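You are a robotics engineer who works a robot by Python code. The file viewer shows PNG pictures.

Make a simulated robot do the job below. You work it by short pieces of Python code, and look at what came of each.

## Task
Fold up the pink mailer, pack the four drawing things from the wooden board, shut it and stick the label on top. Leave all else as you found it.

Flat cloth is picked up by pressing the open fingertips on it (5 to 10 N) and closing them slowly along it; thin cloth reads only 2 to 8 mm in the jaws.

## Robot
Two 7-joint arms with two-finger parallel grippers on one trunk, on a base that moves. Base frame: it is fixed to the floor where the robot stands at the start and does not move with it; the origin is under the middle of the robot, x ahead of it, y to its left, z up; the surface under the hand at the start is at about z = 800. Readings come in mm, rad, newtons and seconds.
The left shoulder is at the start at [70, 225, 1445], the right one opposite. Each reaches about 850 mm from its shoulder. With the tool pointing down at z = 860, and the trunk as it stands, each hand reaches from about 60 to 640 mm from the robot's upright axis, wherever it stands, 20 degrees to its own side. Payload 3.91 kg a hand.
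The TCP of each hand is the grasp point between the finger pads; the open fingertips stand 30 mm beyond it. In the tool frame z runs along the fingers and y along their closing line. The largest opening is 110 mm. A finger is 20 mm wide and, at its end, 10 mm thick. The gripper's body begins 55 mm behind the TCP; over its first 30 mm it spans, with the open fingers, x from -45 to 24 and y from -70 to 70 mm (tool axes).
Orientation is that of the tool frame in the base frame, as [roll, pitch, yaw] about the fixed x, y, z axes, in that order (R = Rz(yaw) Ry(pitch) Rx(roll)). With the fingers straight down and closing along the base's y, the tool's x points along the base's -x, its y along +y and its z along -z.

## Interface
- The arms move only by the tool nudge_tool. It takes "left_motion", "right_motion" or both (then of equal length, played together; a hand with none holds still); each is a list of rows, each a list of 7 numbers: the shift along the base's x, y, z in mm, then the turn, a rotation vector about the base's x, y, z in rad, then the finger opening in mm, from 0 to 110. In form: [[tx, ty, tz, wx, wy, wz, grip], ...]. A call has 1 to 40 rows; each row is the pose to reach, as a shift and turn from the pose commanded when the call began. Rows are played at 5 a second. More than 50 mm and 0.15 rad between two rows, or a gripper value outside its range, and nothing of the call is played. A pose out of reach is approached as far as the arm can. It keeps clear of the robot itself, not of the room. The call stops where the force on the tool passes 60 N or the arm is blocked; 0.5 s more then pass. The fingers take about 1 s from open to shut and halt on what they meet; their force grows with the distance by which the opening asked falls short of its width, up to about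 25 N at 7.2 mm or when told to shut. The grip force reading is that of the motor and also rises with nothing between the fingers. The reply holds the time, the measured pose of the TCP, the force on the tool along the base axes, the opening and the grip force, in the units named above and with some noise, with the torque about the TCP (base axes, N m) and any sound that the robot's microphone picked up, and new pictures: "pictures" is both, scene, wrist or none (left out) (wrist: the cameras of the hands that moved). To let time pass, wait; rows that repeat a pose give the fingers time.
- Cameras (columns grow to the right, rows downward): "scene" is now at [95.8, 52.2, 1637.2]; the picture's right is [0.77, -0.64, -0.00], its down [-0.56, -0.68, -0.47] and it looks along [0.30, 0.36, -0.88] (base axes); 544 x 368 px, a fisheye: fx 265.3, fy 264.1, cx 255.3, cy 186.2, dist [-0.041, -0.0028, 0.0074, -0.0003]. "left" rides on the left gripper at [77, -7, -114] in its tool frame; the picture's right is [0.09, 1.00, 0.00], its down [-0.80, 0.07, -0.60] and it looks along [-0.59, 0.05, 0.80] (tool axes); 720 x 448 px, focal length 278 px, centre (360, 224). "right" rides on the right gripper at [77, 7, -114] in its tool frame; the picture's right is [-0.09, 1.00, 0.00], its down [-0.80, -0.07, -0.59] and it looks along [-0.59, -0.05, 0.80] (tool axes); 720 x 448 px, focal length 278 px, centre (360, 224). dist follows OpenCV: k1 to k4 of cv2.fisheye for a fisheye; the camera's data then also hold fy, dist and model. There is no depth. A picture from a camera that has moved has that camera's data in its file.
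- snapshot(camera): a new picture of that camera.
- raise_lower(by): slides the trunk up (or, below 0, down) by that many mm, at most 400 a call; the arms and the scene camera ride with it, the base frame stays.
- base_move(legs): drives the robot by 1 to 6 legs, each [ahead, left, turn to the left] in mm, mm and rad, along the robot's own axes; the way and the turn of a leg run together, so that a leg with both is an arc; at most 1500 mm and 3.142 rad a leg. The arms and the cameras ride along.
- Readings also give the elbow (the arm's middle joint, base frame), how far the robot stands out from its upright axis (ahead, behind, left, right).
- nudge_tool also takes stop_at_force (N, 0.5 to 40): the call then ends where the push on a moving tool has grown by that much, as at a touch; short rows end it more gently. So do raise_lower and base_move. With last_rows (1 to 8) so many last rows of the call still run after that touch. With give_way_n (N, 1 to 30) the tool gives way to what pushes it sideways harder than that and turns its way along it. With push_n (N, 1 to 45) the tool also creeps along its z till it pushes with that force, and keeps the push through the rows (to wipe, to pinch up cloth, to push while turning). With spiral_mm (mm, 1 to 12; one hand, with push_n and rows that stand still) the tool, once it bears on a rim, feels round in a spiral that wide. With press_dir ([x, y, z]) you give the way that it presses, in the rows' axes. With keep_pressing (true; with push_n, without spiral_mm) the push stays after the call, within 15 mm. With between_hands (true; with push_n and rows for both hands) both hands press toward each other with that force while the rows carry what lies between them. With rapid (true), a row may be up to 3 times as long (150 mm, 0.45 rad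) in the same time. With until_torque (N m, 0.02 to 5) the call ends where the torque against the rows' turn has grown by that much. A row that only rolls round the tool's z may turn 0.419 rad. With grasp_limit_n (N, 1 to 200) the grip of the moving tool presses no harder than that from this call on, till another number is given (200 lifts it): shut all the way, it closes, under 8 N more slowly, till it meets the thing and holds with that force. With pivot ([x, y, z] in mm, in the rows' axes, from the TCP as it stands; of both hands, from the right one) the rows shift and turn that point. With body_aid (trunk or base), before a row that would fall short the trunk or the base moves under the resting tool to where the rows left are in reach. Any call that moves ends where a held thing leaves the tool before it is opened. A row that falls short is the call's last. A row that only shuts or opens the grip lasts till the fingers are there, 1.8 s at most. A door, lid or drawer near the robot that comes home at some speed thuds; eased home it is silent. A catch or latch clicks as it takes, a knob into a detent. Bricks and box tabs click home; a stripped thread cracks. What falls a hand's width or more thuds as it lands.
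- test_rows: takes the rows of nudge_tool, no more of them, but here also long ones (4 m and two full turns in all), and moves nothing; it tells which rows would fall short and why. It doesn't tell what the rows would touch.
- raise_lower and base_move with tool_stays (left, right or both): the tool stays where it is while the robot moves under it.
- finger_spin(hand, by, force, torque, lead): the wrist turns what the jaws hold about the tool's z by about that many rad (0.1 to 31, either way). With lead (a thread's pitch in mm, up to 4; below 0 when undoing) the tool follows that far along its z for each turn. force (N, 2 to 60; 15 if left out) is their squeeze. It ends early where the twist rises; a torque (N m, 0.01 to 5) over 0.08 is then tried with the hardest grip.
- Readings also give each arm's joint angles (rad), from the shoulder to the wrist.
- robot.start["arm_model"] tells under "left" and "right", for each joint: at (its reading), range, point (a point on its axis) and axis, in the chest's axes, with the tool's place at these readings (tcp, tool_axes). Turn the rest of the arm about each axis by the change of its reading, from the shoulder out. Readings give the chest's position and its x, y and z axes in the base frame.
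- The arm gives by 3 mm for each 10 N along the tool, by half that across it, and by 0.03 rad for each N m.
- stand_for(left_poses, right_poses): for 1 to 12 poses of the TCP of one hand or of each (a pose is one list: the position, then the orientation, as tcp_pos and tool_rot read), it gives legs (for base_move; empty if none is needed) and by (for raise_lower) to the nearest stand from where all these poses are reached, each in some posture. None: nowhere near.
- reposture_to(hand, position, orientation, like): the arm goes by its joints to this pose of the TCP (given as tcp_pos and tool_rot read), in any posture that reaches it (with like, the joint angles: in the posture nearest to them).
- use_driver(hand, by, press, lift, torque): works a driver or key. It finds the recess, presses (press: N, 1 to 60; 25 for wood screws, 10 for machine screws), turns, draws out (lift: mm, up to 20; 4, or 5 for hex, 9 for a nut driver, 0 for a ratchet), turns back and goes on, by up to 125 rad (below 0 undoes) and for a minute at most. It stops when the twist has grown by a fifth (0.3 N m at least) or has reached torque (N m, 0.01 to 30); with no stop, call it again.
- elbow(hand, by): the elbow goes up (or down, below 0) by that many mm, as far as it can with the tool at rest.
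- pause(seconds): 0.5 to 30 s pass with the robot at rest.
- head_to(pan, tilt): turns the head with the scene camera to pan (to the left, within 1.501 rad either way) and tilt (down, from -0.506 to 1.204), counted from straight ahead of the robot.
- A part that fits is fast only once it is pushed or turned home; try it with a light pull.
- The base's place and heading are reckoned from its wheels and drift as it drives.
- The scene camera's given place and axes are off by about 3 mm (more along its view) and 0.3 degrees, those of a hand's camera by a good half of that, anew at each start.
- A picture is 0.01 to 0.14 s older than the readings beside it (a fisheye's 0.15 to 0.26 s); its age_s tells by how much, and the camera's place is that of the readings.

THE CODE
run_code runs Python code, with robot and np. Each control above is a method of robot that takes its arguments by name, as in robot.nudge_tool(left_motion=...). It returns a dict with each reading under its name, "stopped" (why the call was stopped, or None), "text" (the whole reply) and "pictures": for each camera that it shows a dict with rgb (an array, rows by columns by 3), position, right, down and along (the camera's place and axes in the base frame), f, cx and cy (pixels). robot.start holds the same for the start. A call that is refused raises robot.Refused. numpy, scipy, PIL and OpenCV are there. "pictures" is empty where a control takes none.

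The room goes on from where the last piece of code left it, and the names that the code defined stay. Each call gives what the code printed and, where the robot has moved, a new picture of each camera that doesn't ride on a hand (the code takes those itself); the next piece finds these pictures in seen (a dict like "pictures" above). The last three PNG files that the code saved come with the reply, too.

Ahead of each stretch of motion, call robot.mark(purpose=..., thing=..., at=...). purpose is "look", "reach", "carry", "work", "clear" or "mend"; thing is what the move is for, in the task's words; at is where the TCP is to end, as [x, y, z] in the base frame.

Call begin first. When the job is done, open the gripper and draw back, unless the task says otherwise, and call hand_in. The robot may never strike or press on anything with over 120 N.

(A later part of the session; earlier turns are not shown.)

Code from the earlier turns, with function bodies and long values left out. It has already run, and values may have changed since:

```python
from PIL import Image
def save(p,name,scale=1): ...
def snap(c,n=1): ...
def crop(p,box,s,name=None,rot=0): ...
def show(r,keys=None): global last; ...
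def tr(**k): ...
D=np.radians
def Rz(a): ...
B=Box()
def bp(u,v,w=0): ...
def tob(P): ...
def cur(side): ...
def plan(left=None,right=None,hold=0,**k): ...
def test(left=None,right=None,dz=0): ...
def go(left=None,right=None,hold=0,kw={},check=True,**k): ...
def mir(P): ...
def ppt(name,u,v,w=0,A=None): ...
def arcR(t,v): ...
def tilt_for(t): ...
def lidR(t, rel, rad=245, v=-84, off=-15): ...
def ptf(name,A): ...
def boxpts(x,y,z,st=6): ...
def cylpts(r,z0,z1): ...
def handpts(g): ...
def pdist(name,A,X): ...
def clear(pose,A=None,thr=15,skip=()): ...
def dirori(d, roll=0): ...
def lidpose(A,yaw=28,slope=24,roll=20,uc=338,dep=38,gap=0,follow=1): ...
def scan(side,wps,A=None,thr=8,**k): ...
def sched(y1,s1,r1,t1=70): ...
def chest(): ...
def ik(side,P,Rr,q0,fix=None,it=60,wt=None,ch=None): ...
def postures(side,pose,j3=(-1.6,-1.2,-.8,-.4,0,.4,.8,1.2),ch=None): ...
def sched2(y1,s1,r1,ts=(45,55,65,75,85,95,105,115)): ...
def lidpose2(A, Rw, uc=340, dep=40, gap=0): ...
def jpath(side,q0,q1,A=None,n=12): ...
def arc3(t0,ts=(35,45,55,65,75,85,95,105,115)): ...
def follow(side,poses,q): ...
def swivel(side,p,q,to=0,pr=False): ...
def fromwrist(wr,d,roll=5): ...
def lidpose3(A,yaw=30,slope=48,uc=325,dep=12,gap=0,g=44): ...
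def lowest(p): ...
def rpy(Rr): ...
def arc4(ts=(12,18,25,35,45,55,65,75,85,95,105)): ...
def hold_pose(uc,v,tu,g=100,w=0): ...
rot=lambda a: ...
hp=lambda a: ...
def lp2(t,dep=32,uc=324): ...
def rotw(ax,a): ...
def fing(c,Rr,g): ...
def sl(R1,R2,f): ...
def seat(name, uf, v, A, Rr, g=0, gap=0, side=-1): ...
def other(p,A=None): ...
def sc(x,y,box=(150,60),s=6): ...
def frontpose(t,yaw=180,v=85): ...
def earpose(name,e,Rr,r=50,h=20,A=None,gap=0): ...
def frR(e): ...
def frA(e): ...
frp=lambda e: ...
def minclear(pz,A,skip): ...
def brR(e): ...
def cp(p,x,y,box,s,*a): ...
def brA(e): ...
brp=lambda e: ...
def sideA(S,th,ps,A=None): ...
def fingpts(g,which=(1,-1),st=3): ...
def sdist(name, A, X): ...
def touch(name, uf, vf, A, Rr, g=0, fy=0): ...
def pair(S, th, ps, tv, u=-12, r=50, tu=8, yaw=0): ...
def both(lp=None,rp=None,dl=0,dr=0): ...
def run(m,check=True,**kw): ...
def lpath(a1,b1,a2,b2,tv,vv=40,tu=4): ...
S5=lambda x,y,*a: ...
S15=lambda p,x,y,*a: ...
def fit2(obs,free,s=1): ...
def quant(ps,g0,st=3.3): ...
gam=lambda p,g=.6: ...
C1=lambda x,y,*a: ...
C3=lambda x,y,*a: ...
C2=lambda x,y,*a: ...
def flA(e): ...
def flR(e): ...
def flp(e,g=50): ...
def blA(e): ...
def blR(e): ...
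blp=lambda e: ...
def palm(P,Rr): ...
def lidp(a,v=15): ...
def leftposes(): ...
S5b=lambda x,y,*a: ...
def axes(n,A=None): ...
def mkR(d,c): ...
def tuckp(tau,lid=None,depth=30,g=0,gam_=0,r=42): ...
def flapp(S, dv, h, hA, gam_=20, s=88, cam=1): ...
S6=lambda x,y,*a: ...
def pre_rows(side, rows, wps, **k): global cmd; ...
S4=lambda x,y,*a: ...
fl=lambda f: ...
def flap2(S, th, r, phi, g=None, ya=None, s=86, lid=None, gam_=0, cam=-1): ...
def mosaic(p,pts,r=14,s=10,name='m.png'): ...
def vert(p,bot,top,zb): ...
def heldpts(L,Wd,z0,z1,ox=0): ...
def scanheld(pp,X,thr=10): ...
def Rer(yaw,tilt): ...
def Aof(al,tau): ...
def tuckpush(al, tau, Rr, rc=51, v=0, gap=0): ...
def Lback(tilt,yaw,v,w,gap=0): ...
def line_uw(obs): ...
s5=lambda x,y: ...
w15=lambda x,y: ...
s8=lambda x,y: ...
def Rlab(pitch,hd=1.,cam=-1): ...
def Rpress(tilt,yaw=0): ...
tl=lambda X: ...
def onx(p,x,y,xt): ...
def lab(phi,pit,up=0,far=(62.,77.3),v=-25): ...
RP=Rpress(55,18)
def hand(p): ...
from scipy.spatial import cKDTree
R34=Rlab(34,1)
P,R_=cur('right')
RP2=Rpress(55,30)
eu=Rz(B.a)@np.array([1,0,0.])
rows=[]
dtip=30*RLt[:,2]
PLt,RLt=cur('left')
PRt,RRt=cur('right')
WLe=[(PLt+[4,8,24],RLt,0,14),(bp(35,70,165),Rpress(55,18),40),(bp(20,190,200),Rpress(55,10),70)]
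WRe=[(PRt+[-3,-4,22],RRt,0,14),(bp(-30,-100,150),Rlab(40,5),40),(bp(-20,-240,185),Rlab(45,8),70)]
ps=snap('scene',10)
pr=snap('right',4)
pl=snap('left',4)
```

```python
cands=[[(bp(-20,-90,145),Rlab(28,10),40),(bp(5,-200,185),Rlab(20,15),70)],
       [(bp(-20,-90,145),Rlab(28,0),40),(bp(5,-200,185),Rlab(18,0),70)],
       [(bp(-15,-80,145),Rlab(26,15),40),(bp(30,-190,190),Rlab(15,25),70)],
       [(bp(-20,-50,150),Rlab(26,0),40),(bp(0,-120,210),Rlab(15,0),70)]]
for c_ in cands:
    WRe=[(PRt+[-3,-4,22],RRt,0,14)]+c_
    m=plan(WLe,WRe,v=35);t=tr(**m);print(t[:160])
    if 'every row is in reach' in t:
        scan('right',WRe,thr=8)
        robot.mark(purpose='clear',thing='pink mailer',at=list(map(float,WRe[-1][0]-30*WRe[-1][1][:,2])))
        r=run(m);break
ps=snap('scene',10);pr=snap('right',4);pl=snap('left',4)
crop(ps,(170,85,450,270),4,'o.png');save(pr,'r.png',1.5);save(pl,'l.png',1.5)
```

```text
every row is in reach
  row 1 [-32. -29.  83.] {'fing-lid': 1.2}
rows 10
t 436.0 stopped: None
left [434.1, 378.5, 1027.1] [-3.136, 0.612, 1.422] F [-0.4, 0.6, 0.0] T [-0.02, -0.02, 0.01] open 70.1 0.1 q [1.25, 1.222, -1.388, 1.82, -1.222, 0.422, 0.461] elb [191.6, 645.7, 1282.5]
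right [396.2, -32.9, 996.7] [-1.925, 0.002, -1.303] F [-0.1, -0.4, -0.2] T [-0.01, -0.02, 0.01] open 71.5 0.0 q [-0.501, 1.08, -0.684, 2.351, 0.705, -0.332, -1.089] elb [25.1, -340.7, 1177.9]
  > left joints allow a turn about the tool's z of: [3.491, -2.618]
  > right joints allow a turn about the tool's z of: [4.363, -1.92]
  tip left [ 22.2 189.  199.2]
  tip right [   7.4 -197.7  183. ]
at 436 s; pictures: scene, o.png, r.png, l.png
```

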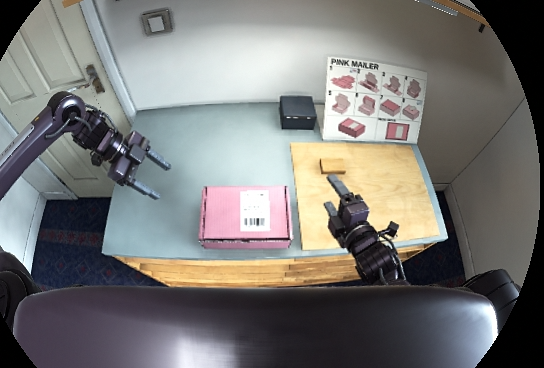

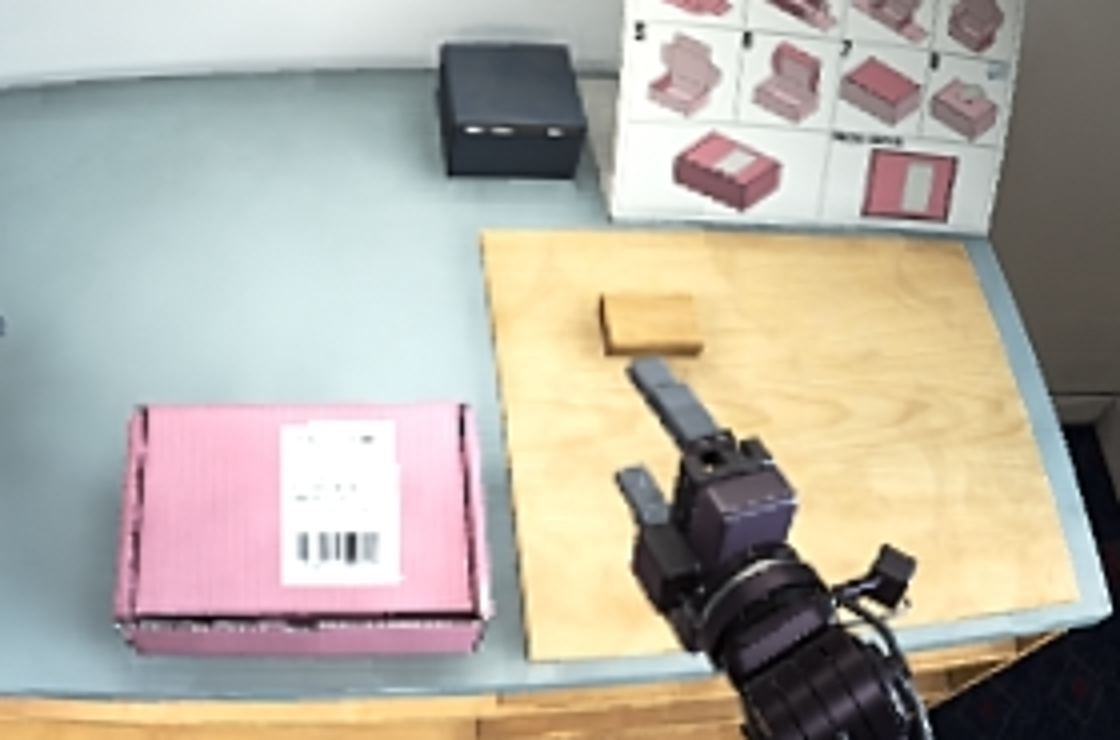

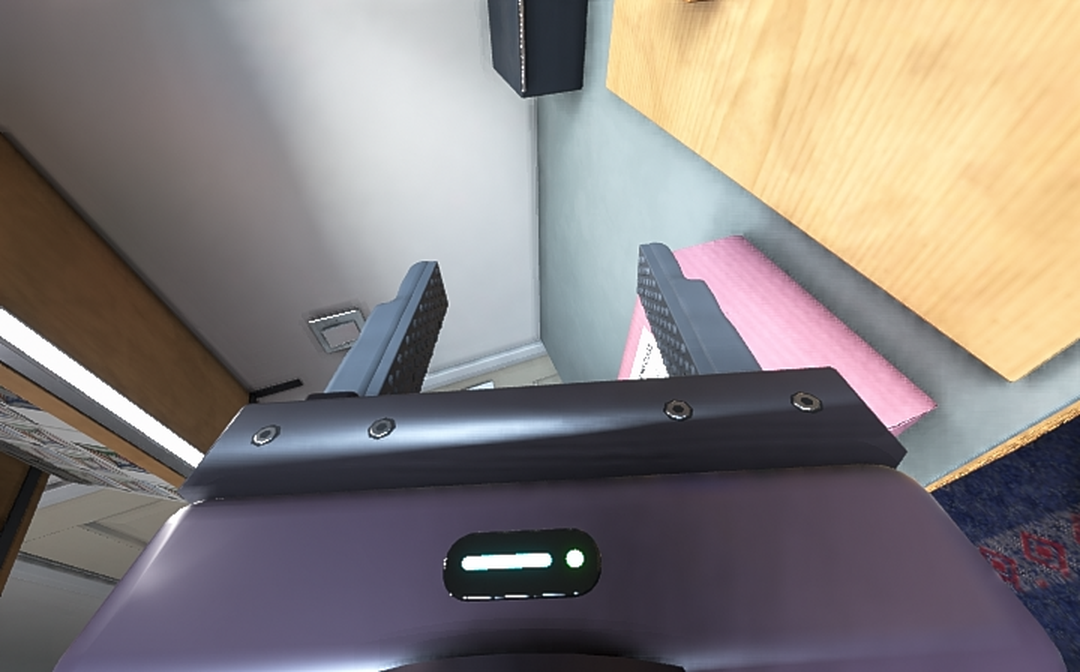

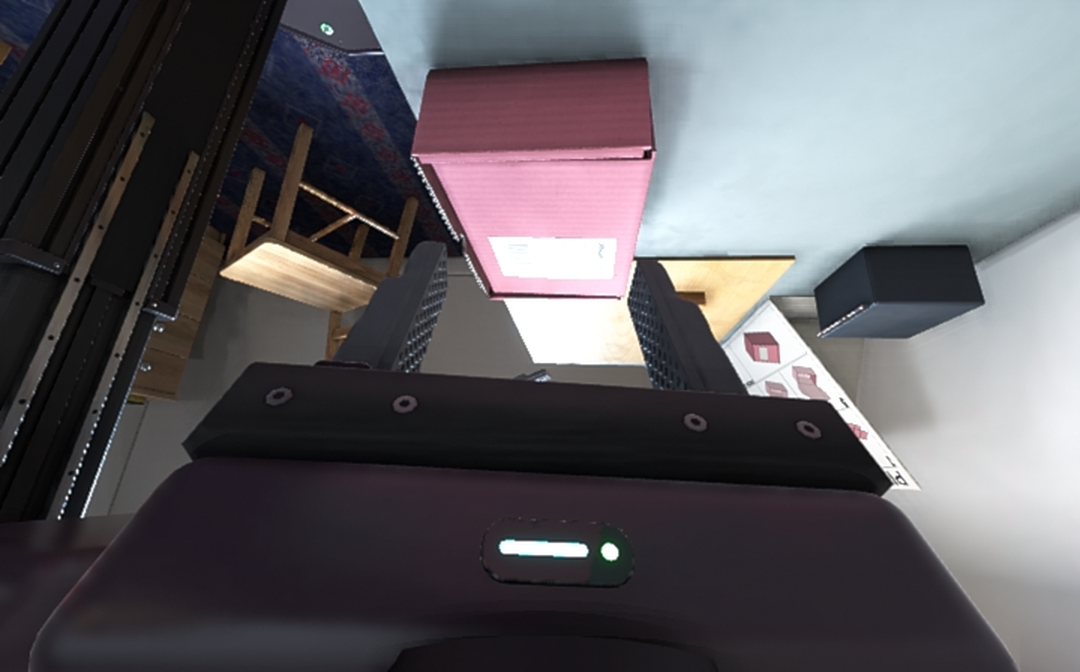

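```python
a=snap('left',8)
r=robot.pause(seconds=8);show(r)
b=snap('left',8);ps=snap('scene',10)
d=np.abs(a['rgb'].astype(float)-b['rgb'])[30:205,270:440].mean(2);print('mean diff',d.mean().round(2),'pixels over 25:',int((d>25).sum()))
A_=np.array(Image.fromarray(a['rgb'][30:210,265:445]).resize((540,540),Image.BICUBIC));B_=np.array(Image.fromarray(b['rgb'][30:210,265:445]).resize((540,540),Image.BICUBIC))
Image.fromarray(np.hstack([A_,B_])).save('l.png');crop(ps,(185,170,310,262),8,'o.png')
```

```text
t 444.0 stopped: None
left [434.2, 378.4, 1027.0] [-3.136, 0.612, 1.422] F [-0.3, 0.5, 0.6] T [-0.01, 0.01, -0.04] open 70.1 0.1 q [1.25, 1.222, -1.388, 1.82, -1.222, 0.422, 0.461] elb [191.6, 645.7, 1282.5]
right [395.9, -32.8, 998.6] [-1.925, 0.002, -1.303] F [-0.1, 0.1, -0.7] T [0.0, -0.02, -0.01] open 70.4 0.0 q [-0.499, 1.08, -0.684, 2.354, 0.705, -0.335, -1.089] elb [24.2, -345.0, 1173.5]
mean diff 2.49 pixels over 25: 122
at 444 s; pictures: scene, l.png, o.png
```

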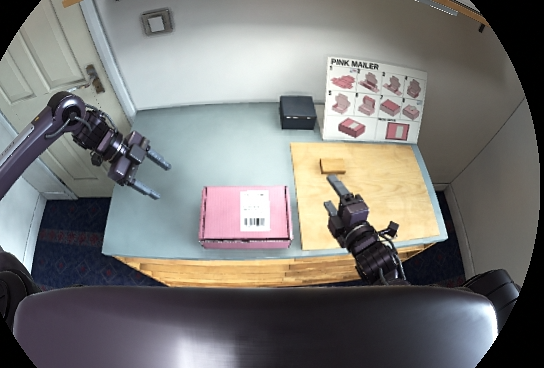

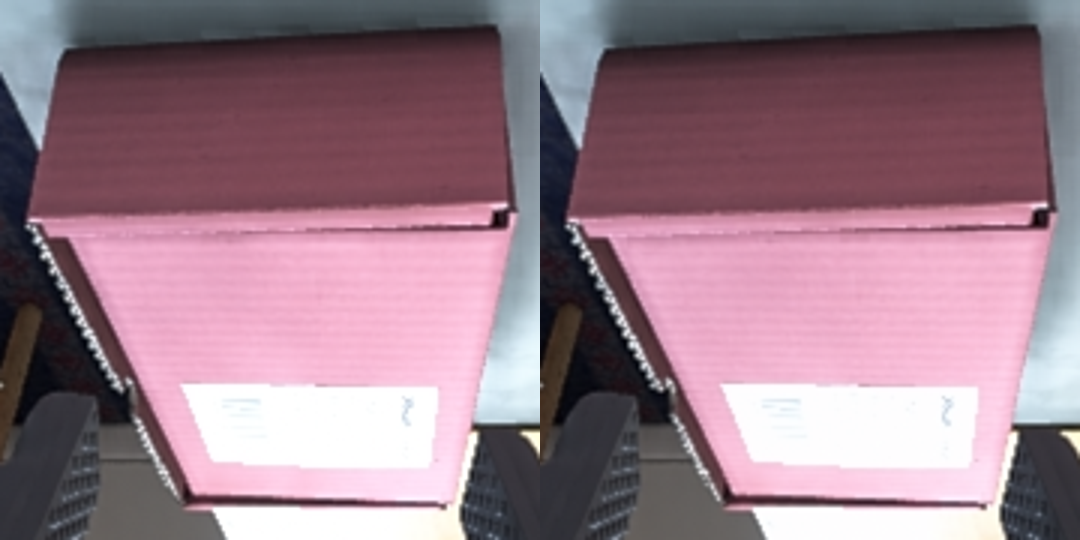

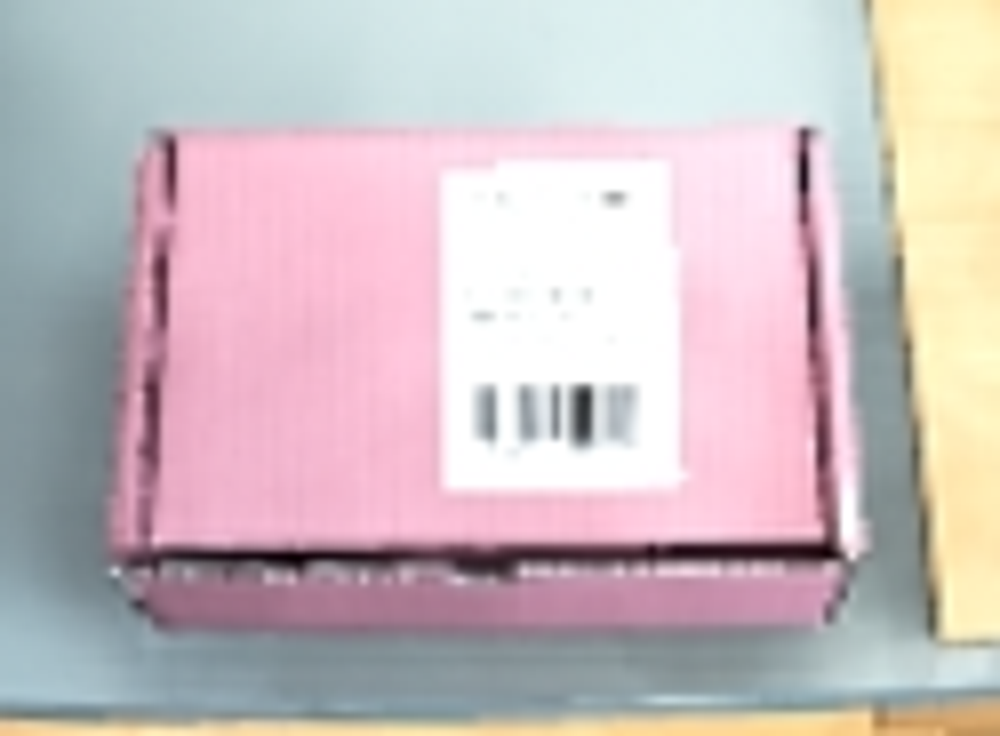

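Request:
hand_in()

```text
Handed in.
```

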